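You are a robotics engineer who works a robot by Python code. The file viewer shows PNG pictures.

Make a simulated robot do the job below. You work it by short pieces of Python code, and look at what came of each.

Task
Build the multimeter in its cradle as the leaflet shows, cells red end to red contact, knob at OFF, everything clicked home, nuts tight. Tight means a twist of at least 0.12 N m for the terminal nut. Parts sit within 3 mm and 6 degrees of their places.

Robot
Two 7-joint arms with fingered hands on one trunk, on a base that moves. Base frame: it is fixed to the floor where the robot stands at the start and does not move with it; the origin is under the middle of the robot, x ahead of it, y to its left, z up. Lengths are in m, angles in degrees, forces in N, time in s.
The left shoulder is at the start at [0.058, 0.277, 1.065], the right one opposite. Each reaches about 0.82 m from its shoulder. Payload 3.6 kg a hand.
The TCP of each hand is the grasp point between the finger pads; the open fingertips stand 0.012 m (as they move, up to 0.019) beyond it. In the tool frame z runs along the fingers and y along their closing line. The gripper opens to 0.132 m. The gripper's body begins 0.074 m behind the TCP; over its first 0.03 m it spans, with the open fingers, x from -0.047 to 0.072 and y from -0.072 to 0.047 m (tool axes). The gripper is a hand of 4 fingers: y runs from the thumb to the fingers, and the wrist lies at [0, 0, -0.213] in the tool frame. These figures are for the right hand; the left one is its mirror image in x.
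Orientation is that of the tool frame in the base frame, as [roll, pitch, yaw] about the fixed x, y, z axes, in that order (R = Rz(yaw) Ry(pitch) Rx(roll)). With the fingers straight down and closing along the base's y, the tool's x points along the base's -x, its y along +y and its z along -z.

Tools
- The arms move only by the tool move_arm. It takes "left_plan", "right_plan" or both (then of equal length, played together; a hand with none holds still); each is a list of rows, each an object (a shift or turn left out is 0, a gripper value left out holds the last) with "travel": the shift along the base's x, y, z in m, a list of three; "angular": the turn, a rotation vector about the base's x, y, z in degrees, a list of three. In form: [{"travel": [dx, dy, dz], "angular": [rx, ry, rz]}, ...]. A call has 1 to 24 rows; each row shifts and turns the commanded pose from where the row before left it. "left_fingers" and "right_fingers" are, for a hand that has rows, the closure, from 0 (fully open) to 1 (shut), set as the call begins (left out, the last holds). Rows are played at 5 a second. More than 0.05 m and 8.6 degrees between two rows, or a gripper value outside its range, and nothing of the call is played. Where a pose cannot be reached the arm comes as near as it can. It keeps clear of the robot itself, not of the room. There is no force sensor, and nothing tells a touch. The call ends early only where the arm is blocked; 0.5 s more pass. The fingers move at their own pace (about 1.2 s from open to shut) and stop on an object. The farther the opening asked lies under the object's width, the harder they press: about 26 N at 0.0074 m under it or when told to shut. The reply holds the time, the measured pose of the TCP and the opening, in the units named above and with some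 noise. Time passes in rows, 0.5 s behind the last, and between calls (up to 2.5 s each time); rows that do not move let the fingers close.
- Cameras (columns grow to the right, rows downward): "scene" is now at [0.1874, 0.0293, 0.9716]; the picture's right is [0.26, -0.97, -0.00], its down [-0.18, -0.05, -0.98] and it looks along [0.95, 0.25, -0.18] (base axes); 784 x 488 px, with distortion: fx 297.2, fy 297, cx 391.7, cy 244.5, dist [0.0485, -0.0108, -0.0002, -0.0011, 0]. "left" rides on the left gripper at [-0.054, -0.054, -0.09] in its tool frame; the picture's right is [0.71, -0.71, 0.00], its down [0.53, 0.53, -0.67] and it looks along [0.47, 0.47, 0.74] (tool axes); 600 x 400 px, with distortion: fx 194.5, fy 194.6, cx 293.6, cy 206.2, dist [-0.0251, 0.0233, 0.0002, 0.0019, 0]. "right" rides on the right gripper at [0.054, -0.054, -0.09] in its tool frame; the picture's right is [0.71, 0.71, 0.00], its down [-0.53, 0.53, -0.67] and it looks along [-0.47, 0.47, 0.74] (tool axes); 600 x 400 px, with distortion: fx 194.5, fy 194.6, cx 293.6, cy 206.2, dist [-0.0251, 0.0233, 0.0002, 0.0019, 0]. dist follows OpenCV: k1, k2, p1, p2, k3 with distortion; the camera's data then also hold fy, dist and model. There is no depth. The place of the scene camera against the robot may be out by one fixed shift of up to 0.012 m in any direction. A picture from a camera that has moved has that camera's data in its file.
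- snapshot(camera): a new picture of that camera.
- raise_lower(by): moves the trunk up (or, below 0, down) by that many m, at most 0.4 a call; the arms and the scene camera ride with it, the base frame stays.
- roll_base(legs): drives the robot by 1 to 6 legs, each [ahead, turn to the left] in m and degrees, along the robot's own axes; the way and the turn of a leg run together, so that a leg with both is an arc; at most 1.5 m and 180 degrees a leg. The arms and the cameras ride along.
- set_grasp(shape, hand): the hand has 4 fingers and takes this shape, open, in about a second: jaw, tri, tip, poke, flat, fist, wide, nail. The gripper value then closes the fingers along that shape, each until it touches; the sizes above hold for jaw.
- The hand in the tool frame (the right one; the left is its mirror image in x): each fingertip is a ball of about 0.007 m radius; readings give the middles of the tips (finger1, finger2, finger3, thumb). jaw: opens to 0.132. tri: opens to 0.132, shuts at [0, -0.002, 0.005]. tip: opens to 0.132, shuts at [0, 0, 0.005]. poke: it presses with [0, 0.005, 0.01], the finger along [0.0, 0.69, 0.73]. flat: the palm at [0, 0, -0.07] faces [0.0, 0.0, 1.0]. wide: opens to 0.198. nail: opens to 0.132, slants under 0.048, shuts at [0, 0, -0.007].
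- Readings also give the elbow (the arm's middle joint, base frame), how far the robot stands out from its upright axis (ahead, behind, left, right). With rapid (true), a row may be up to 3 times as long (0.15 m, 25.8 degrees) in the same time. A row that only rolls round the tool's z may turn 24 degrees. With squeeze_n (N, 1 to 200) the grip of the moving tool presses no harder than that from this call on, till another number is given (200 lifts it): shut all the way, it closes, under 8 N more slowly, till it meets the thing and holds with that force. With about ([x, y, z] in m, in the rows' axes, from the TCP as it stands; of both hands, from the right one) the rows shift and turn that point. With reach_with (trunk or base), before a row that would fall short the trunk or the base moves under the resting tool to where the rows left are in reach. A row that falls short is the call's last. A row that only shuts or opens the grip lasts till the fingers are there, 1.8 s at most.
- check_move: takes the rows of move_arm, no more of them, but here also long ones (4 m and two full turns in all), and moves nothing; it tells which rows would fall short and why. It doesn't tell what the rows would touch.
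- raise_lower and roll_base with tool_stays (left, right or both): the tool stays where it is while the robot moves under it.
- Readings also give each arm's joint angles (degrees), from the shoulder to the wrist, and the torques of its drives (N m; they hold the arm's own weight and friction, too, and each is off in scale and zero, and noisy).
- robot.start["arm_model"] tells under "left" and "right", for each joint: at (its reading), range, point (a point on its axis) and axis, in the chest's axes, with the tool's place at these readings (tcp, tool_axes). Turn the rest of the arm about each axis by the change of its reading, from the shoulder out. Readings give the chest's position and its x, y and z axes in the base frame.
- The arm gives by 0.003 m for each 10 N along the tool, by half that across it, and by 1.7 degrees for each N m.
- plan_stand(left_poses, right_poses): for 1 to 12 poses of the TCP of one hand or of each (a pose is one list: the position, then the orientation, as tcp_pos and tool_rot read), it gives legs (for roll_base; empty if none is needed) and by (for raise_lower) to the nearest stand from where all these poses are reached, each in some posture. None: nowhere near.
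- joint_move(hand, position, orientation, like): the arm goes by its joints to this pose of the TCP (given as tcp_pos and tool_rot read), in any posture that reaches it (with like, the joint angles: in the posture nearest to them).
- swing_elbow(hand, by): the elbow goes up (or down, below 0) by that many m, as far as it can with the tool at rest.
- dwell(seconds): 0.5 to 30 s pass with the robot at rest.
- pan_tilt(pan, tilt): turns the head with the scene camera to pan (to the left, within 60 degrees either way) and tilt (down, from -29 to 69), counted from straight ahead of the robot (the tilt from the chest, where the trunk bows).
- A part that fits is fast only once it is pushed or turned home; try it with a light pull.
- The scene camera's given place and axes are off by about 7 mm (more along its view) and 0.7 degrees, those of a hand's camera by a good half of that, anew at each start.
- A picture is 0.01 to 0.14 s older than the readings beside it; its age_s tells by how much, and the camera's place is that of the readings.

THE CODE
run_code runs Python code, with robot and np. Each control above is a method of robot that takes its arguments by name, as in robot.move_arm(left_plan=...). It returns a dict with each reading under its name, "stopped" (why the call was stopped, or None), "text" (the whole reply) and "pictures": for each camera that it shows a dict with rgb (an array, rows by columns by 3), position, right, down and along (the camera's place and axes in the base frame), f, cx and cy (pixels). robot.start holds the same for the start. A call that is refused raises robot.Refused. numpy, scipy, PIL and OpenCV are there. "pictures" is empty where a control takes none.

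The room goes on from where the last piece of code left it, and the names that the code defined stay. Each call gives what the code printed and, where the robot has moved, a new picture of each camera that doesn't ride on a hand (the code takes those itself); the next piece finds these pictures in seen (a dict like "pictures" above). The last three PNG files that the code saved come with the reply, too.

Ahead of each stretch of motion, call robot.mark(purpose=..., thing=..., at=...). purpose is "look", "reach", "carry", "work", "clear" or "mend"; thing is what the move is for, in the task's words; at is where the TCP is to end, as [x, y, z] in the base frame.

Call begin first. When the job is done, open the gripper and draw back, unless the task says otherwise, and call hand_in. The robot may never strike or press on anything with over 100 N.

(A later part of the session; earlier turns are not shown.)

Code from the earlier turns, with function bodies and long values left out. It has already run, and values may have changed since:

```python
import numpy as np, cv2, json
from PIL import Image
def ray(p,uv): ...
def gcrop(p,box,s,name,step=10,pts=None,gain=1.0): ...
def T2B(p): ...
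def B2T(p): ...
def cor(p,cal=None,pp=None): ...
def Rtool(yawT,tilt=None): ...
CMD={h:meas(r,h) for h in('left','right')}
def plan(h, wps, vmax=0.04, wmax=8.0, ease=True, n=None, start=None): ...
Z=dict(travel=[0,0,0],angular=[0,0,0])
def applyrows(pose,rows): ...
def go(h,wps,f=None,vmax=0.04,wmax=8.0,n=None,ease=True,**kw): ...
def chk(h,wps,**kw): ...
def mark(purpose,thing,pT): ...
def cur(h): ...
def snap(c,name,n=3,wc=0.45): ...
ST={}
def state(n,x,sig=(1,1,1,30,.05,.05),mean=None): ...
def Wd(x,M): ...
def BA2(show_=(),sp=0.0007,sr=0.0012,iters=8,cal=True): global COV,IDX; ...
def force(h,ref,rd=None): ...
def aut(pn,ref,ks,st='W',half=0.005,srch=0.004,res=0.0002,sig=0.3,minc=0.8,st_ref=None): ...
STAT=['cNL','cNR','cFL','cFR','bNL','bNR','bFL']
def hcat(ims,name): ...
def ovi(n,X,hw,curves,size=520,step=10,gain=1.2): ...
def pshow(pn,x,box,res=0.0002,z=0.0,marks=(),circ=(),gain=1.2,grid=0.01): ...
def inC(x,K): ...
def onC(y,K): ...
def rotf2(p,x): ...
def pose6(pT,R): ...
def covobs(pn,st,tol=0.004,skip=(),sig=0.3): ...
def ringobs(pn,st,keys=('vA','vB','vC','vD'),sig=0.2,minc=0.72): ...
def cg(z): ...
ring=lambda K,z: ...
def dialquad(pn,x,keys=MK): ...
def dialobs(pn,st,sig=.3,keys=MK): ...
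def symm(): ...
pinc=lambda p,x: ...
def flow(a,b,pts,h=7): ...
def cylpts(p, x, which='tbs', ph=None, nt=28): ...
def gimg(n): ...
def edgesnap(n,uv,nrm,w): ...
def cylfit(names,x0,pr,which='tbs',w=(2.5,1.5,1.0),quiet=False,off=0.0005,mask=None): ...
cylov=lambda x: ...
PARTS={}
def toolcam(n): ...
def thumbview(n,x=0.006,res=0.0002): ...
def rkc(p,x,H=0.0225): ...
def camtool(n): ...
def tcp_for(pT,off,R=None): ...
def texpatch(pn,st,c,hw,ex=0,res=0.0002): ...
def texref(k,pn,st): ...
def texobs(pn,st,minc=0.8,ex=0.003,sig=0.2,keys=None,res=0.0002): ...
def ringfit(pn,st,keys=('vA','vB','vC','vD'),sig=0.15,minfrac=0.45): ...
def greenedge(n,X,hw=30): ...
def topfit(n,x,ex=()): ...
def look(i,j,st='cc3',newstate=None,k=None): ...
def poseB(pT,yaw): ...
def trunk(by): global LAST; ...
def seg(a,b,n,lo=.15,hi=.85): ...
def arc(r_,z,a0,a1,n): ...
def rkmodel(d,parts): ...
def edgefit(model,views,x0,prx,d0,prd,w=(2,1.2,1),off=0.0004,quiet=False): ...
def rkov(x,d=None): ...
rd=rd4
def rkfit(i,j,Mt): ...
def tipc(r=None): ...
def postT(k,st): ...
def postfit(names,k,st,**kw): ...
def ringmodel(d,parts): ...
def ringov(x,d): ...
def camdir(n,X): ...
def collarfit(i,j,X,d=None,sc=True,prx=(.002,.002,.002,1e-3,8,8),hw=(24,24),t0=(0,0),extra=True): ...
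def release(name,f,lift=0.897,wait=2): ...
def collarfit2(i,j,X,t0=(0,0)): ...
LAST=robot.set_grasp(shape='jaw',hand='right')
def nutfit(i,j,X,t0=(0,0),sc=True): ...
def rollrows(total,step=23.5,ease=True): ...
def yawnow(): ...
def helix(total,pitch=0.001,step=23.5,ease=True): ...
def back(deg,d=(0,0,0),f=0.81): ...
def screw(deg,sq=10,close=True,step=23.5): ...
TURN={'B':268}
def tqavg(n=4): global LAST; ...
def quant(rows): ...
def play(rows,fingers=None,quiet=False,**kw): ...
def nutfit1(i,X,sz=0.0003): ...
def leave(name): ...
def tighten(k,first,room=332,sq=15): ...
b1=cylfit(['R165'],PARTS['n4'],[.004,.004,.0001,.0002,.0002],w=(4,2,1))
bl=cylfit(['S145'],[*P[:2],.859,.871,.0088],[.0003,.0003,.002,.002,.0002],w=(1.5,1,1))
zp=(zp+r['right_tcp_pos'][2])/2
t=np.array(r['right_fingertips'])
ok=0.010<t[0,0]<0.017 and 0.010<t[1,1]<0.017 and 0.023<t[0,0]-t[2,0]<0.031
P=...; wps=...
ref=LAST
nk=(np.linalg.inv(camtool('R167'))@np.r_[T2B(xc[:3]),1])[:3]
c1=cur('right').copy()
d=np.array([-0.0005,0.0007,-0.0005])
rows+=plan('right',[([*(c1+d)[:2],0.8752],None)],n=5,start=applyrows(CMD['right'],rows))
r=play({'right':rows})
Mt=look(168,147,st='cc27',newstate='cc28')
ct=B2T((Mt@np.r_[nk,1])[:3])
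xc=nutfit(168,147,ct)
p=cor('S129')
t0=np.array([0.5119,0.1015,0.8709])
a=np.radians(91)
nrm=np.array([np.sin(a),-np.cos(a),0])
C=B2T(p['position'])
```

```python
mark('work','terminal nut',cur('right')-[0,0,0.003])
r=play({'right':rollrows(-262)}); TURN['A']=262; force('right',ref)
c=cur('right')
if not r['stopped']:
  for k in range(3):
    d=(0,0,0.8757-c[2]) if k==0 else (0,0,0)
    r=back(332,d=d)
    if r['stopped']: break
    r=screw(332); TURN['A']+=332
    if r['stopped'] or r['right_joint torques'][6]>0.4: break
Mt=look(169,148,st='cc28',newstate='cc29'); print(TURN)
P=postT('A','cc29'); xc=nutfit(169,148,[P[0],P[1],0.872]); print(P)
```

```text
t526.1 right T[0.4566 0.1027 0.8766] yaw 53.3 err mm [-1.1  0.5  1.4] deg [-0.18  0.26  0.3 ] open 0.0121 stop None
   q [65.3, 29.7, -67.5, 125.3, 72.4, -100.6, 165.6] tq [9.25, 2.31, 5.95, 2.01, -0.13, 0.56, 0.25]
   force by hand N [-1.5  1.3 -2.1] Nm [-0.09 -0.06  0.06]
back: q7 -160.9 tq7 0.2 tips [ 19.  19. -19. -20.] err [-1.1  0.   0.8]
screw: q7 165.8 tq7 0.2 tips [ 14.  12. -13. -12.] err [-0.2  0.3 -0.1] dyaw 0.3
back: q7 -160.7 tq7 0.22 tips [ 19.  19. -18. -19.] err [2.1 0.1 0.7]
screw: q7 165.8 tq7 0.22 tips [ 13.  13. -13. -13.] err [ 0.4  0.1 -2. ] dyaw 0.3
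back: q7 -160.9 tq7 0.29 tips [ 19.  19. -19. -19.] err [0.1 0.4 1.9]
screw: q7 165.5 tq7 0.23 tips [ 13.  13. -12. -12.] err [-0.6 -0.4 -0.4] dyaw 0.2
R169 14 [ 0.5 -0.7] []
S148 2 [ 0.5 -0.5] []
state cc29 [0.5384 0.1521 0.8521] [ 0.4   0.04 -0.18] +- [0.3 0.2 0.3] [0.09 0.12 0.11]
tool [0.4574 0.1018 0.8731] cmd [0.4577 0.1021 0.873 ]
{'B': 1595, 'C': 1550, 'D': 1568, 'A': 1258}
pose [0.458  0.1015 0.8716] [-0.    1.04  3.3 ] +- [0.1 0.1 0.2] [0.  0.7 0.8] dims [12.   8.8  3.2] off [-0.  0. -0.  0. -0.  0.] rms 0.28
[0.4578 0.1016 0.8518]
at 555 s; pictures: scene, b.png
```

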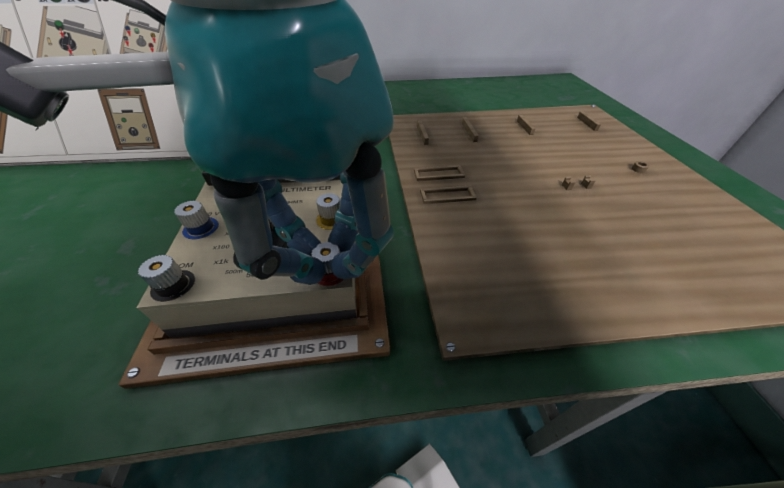

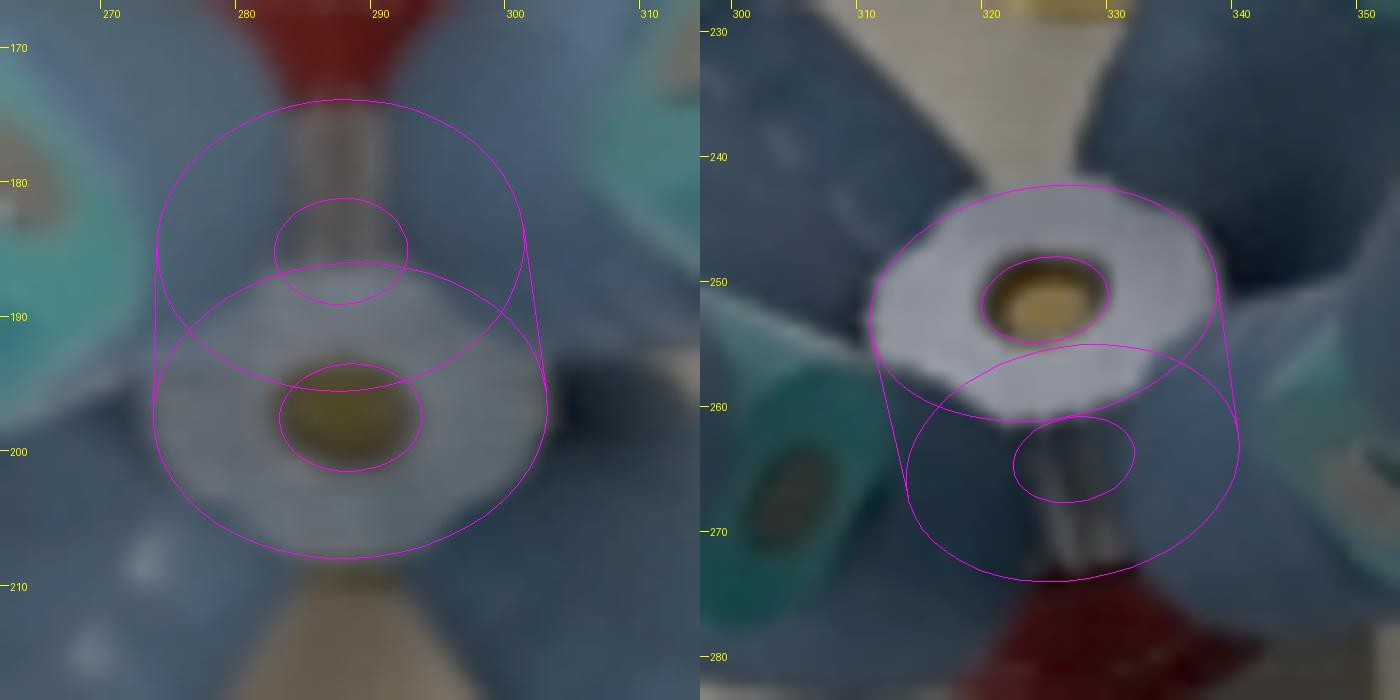

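```python
r=back(335,d=(0,0,-0.0003))
print(tighten('A',1532-TURN['A'],room=335))
snap('right','R170'); snap('scene','S149')
gcrop(cor('R170'),(258,162,318,222),10,'a.png',gain=1.4)
```

```text
back: q7 -163.8 tq7 0.24 tips [ 20.  19. -20. -20.] err [0.5 0.8 0.2]
screw: q7 106.7 tq7 0.32 tips [ 11.  13. -13. -12.] err [ 1.1 -0.3 -0.4] dyaw 0.4
tq7 [0.32 0.3 ] mean-idle 0.050 tq5,6 [0.18 0.28] tips [ 11.  11. -13. -12.]
1572 q7 145.0
tq7 [0.54 0.47 0.5 ] mean-idle 0.243 tq5,6 [0.28 0.06] tips [ 11.  12. -13. -12.]
(np.float64(0.2433333333333333), 21)
at 567 s; pictures: scene, a.png
```

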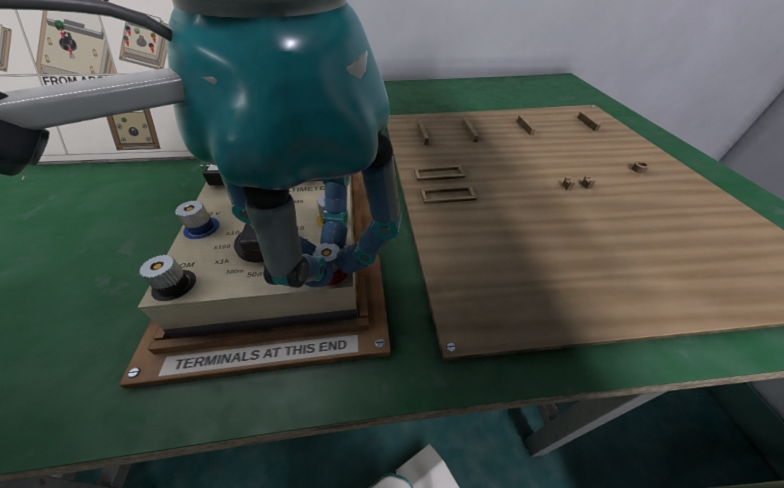

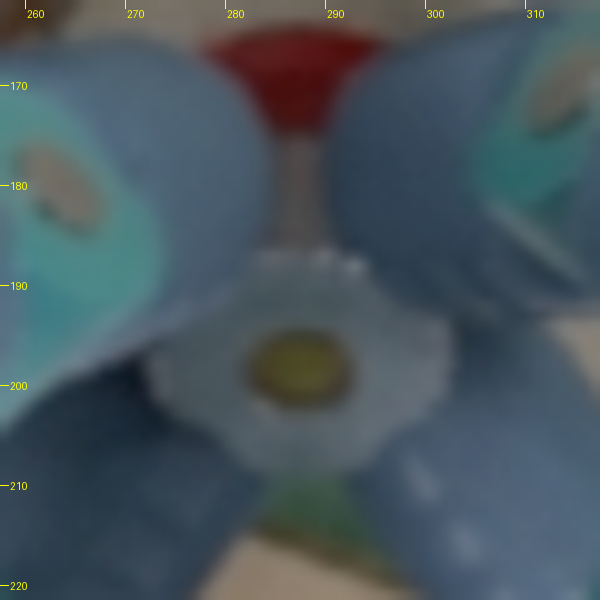

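```python
leave('terminal nut')
Mt=look(171,150,st='cc29',newstate='cc30'); CC=ST['cc30']['x']
xk0=onC(np.array([-0.049,0,0.0008,-1.5,0,0]),CC)
x,_=edgefit(rkmodel,{'R171':['tri','L','R','B']},xk0,[.001,.001,.001,4,.3,.3],rd,[1e-5]*7,off=1e-4,w=(2,1.5,1,1)); print('knob in cover',inC(x,CC).round(4))
x2,_=edgefit(rkmodel,{'S145':['tri','L','B',(0,100,290,24)]},onC(np.array([-0.049,0,0.0008,-1.5,0,0]),ST['cc27']['x']),[.001,.001,.001,4,.3,.3],rd,[1e-5]*7,off=1e-4,w=(2,1.5,1,1)); print('knob in cover (scene)',inC(x2,ST['cc27']['x']).round(4))
Image.fromarray(cor('R171')['rgb']).resize((1200,800),Image.BICUBIC).save('a.png')
hcat([ovi('R171',x[:3]+[0,0,.015],70,rkov(x),size=600,gain=1.5),pshow('R171',CC,(-0.09,0.0,-0.045,0.045),0.00015,z=0.0213,gain=1.4)],'b.png')
```

```text
t568.1 right T[0.4582 0.1029 0.898 ] yaw 78.3 err mm [0.5 0.8 1. ] deg [-0.22 -0.06  0.3 ] open 0.0257 stop None
   q [69.4, 30.6, -67.0, 126.4, 76.6, -100.0, 142.7] tq [10.61, 3.65, 6.13, 1.87, -0.1, 0.21, 0.26]
[ 19.  19. -19. -19.]
R171 8 [0.68 0.32] []
S150 5 [ 0.06 -0.32] []
state cc30 [0.5389 0.1524 0.8518] [ 0.65  0.05 -0.15] +- [0.3 0.3 0.3] [0.11 0.16 0.14]
tool [0.4575 0.1024 0.8976] cmd [0.4577 0.1021 0.897 ]
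pose [0.4908 0.1519 0.8517] [-1.74  0.08 -0.24] +- [0.4 0.2 0.6] [0.3 0.3 0.3] dims [20.48 19.5   5.65  5.31 19.08  5.75 18.93] off [ 0.  0. -0.] rms 0.22
knob in cover [-0.0482  0.0001  0.0001 -2.384   0.0221 -0.0936]
pose [0.4889 0.1523 0.853 ] [-1.5   0.05 -0.64] +- [0.4 0.2 0.4] [0.5 0.3 0.4] dims [20.48 19.5   5.65  5.31 19.08  5.76 18.93] off [0. 0. 0.] rms 0.19
knob in cover (scene) [-0.0489  0.0001  0.001  -1.8113  0.046  -0.5061]
at 568 s; pictures: scene, a.png, b.png
```

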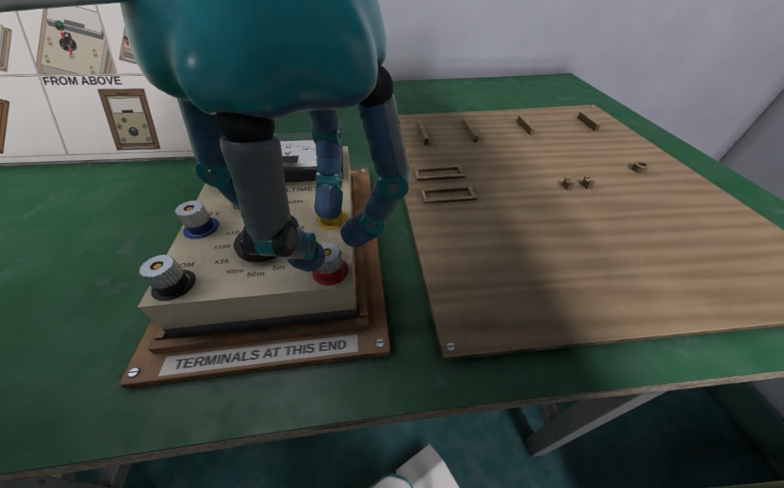

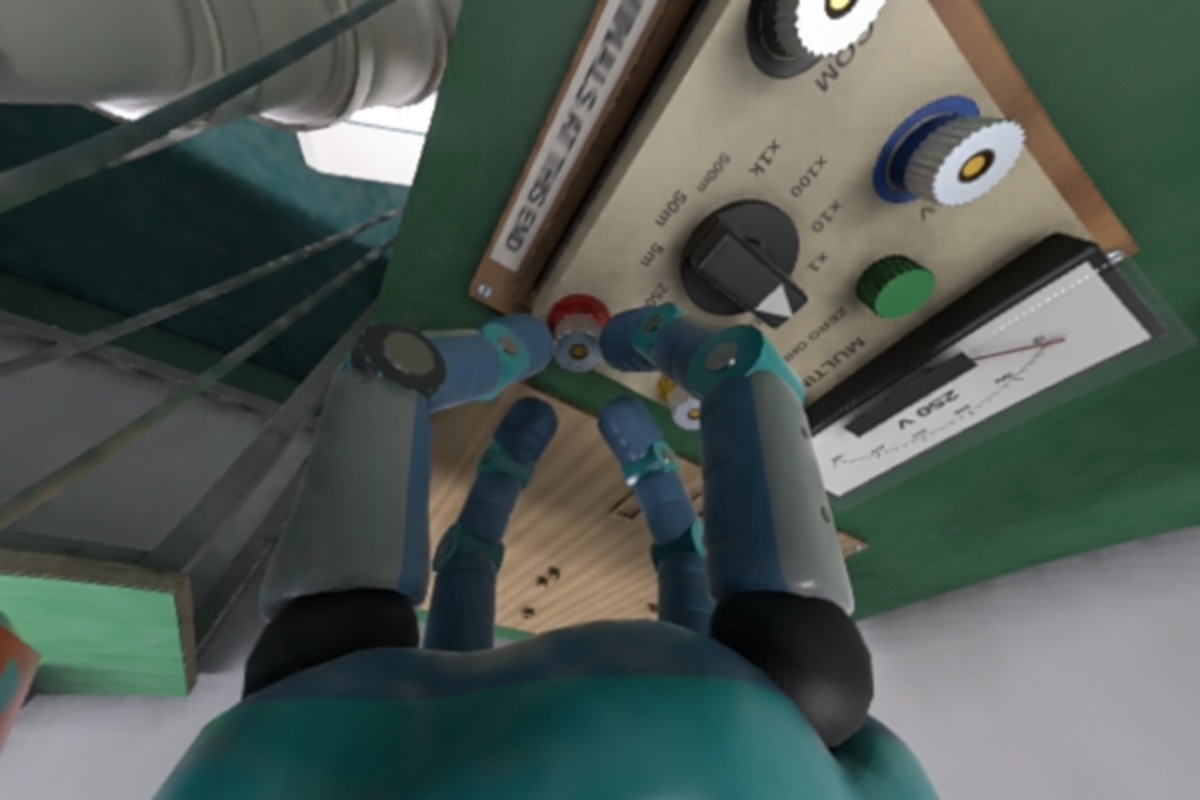

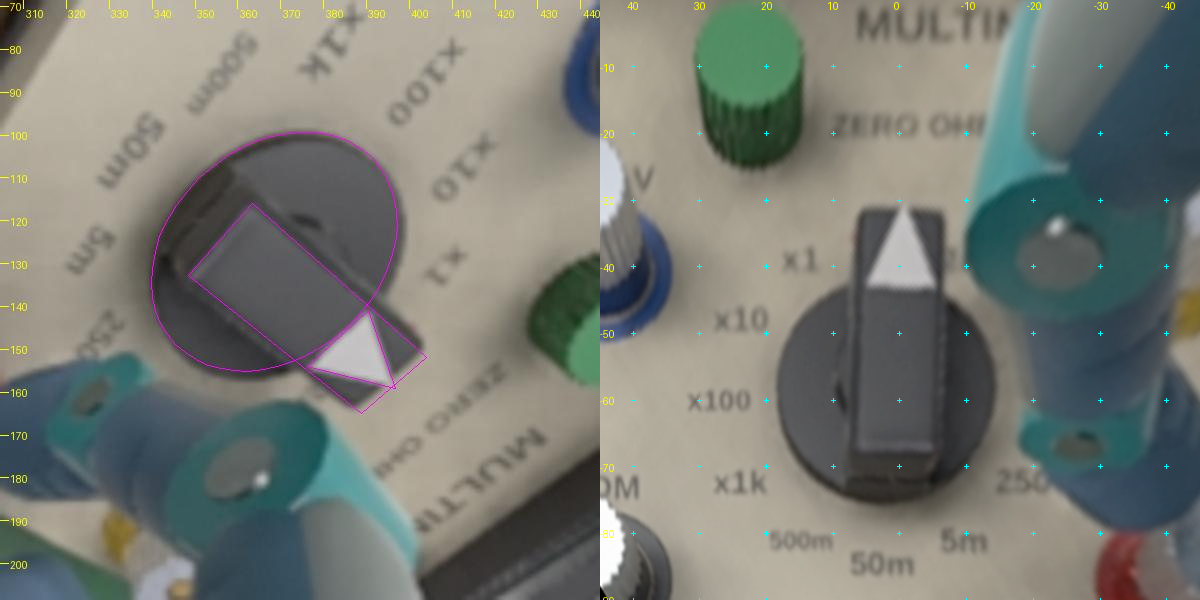

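```python
wps=[([0.48,0.07,0.935],8),([0.57,-0.09,0.98],40)]
chk('right',wps)
mark('clear','multimeter',[0.57,-0.09,0.98])
r=go('right',wps,f=0.0,vmax=0.035,squeeze_n=200)
snap('scene','S151',n=6); snap('left','L27'); snap('right','R172')
aut('S151','S74',STAT); state('cc31',ST['cc30']['x'],(.002,.002,.0005,1,.2,.2)); print(len(texobs('S151','cc31'))); BA2(['cc31']); CC=ST['cc31']['x']
for k in 'ABCD':
    P=postT(k,'cc31'); cylfit(['S151'],[*P[:2],.859,.871,.0088],[.0003,.0003,.002,.002,.0002],w=(1.5,1,1))
g0=B2T(Wd(CC,np.array([0,0.024,0]))); cylfit(['S151'],[g0[0],g0[1],.8525,.8648,.0087],[.0005,.0005,.002,.002,.0003],w=(1.5,1,1))
x2,_=edgefit(rkmodel,{'S151':['tri','L','B',(0,100,290,24)]},onC(np.array([-0.049,0,0.0008,-1.5,0,0]),CC),[.001,.001,.001,4,.3,.3],rd,[1e-5]*7,off=1e-4,w=(2,1.5,1,1)); print('knob in cover',inC(x2,CC).round(4))
gcrop(cor('S151'),(100,120,420,400),3.6,'a.png',step=40,gain=1.25)
Image.fromarray(cor('L27')['rgb'][270:345,190:360]).rotate(180).resize((1190,525),Image.BICUBIC).save('b.png')
Image.fromarray(cor('R172')['rgb']).resize((1200,800),Image.BICUBIC).save('c.png')
```

```text
every row is in reach
right fingertips at the last pose, as now bent (base frame): [[0.564, 0.017, 0.975], [0.59, 0.017, 0.975], [0.591, -0.01, 0.975], [0.564, -0.01, 0.975]]
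t570.5 right T[ 0.5712 -0.0909  0.9803] yaw 126.3 err mm [ 1.2 -0.9  0.3] deg [-0.1 -0.2  0.3] open 0.1316 stop None
   q [62.2, 82.4, -49.1, 139.0, 98.0, -91.9, 60.4] tq [6.74, 6.7, 5.5, 0.33, -0.13, 0.28, 0.21]
12
state cc31 [0.5387 0.1521 0.8519] [ 0.63  0.04 -0.11] +- [0.3 0.2 0.3] [0.11 0.14 0.12]
cyl [0.4583 0.1013 0.8586 0.8711 0.0085] +- [0.3 0.3 0.6 0.6 0.1] off [0.  0.2] rms 0.28
cyl [0.5133 0.1019 0.8594 0.8712 0.0087] +- [0.3 0.3 0.5 0.4 0.1] off [0.1 0.1] rms 0.31
cyl [0.4571 0.2013 0.8595 0.8714 0.0086] +- [0.3 0.3 0.5 0.4 0.1] off [-0.   0.2] rms 0.23
cyl [0.5122 0.2018 0.8598 0.8713 0.0089] +- [0.3 0.3 0.4 0.4 0.1] off [0. 0.] rms 0.23
cyl [0.5386 0.1757 0.8528 0.865  0.0088] +- [0.5 0.5 0.5 0.5 0.1] off [ 0.1 -0.3] rms 0.19
pose [0.49   0.1517 0.8526] [-1.6   0.02 -0.56] +- [0.4 0.2 0.4] [0.5 0.3 0.4] dims [20.48 19.5   5.65  5.31 19.08  5.76 18.93] off [0. 0. 0.] rms 0.19
knob in cover [-0.0488  0.0002  0.0008 -2.2302 -0.0217 -0.4533]
at 570 s; pictures: scene, a.png, b.png, c.png
```

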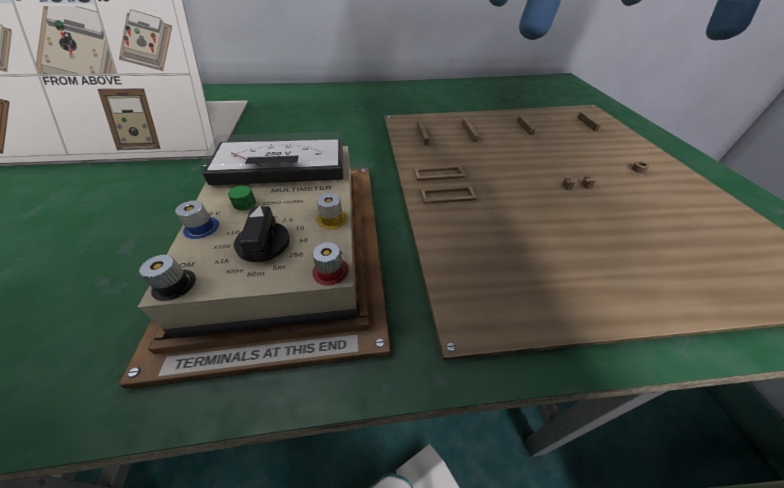

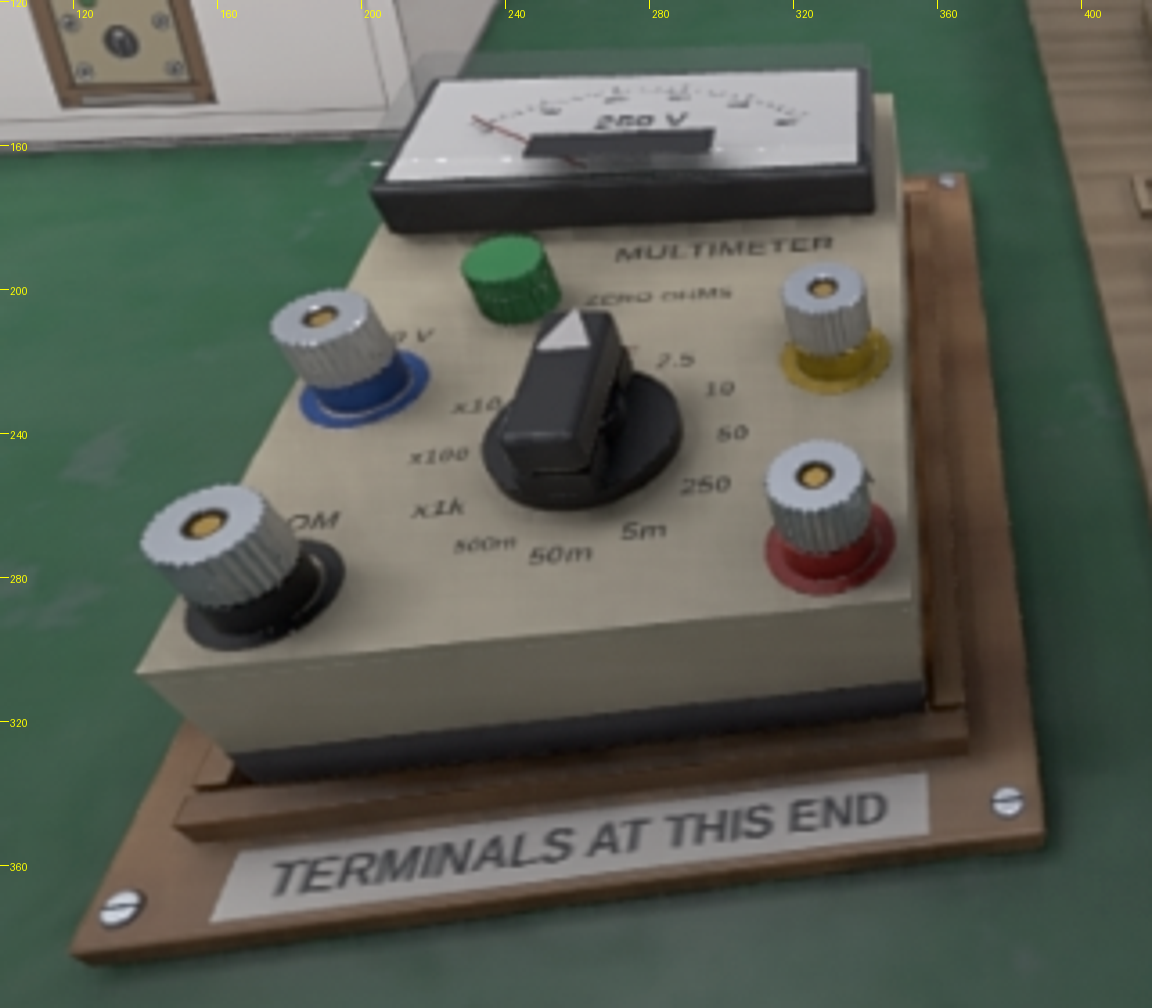

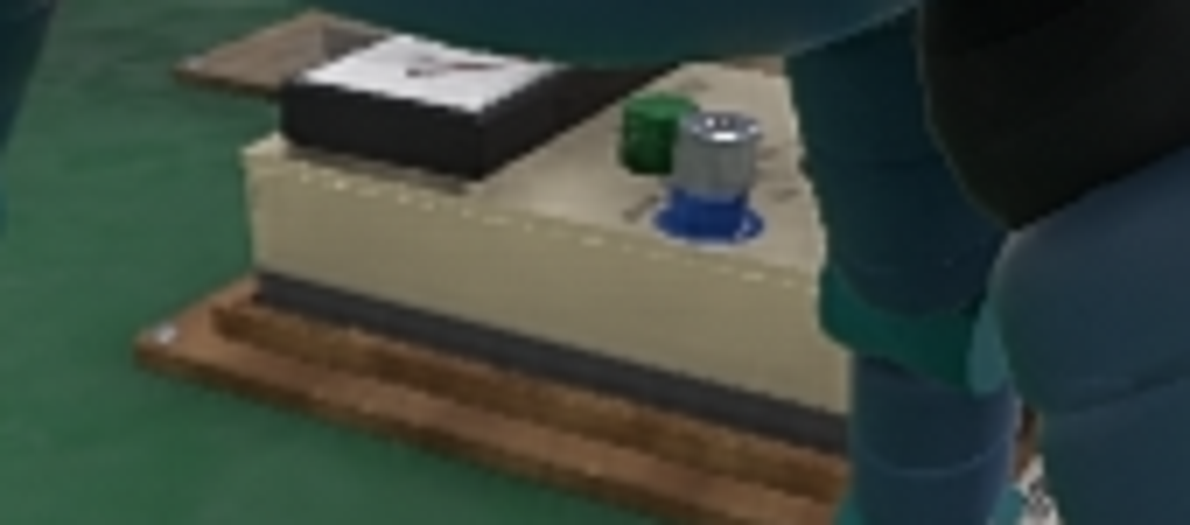

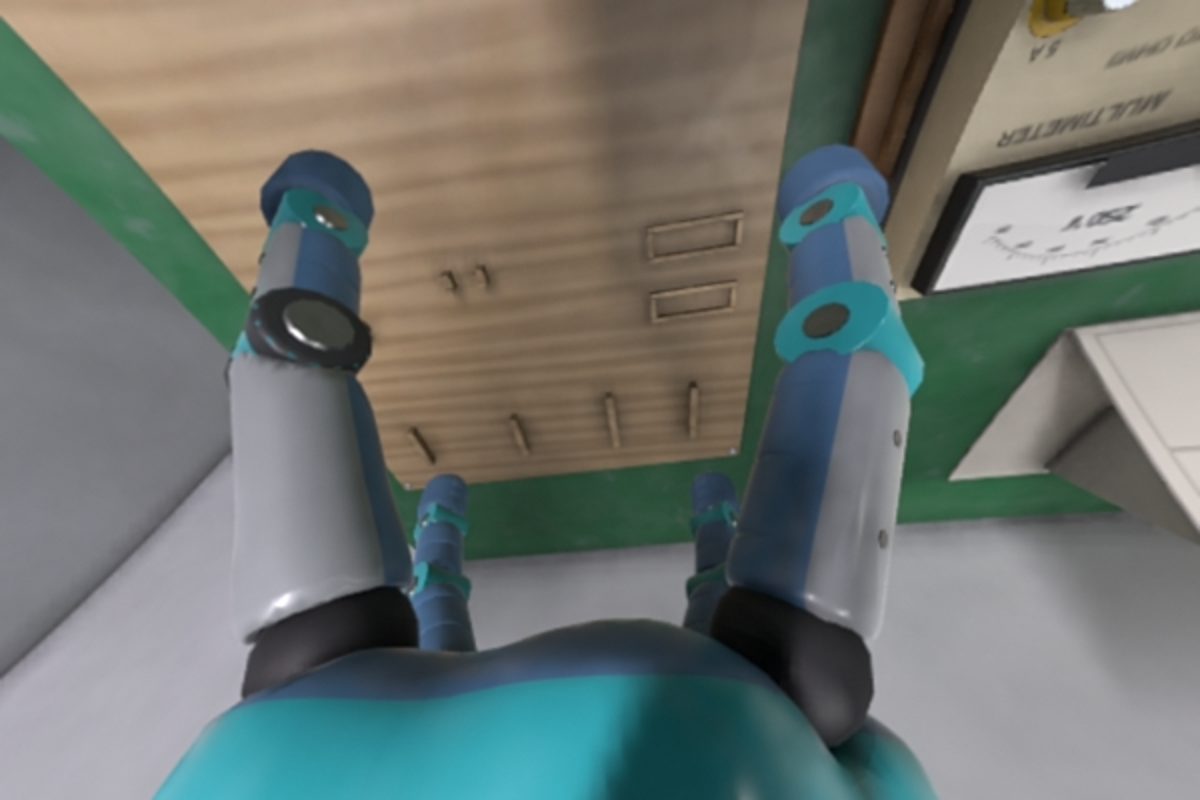

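Request:
hand_in()

```text
Handed in.
```

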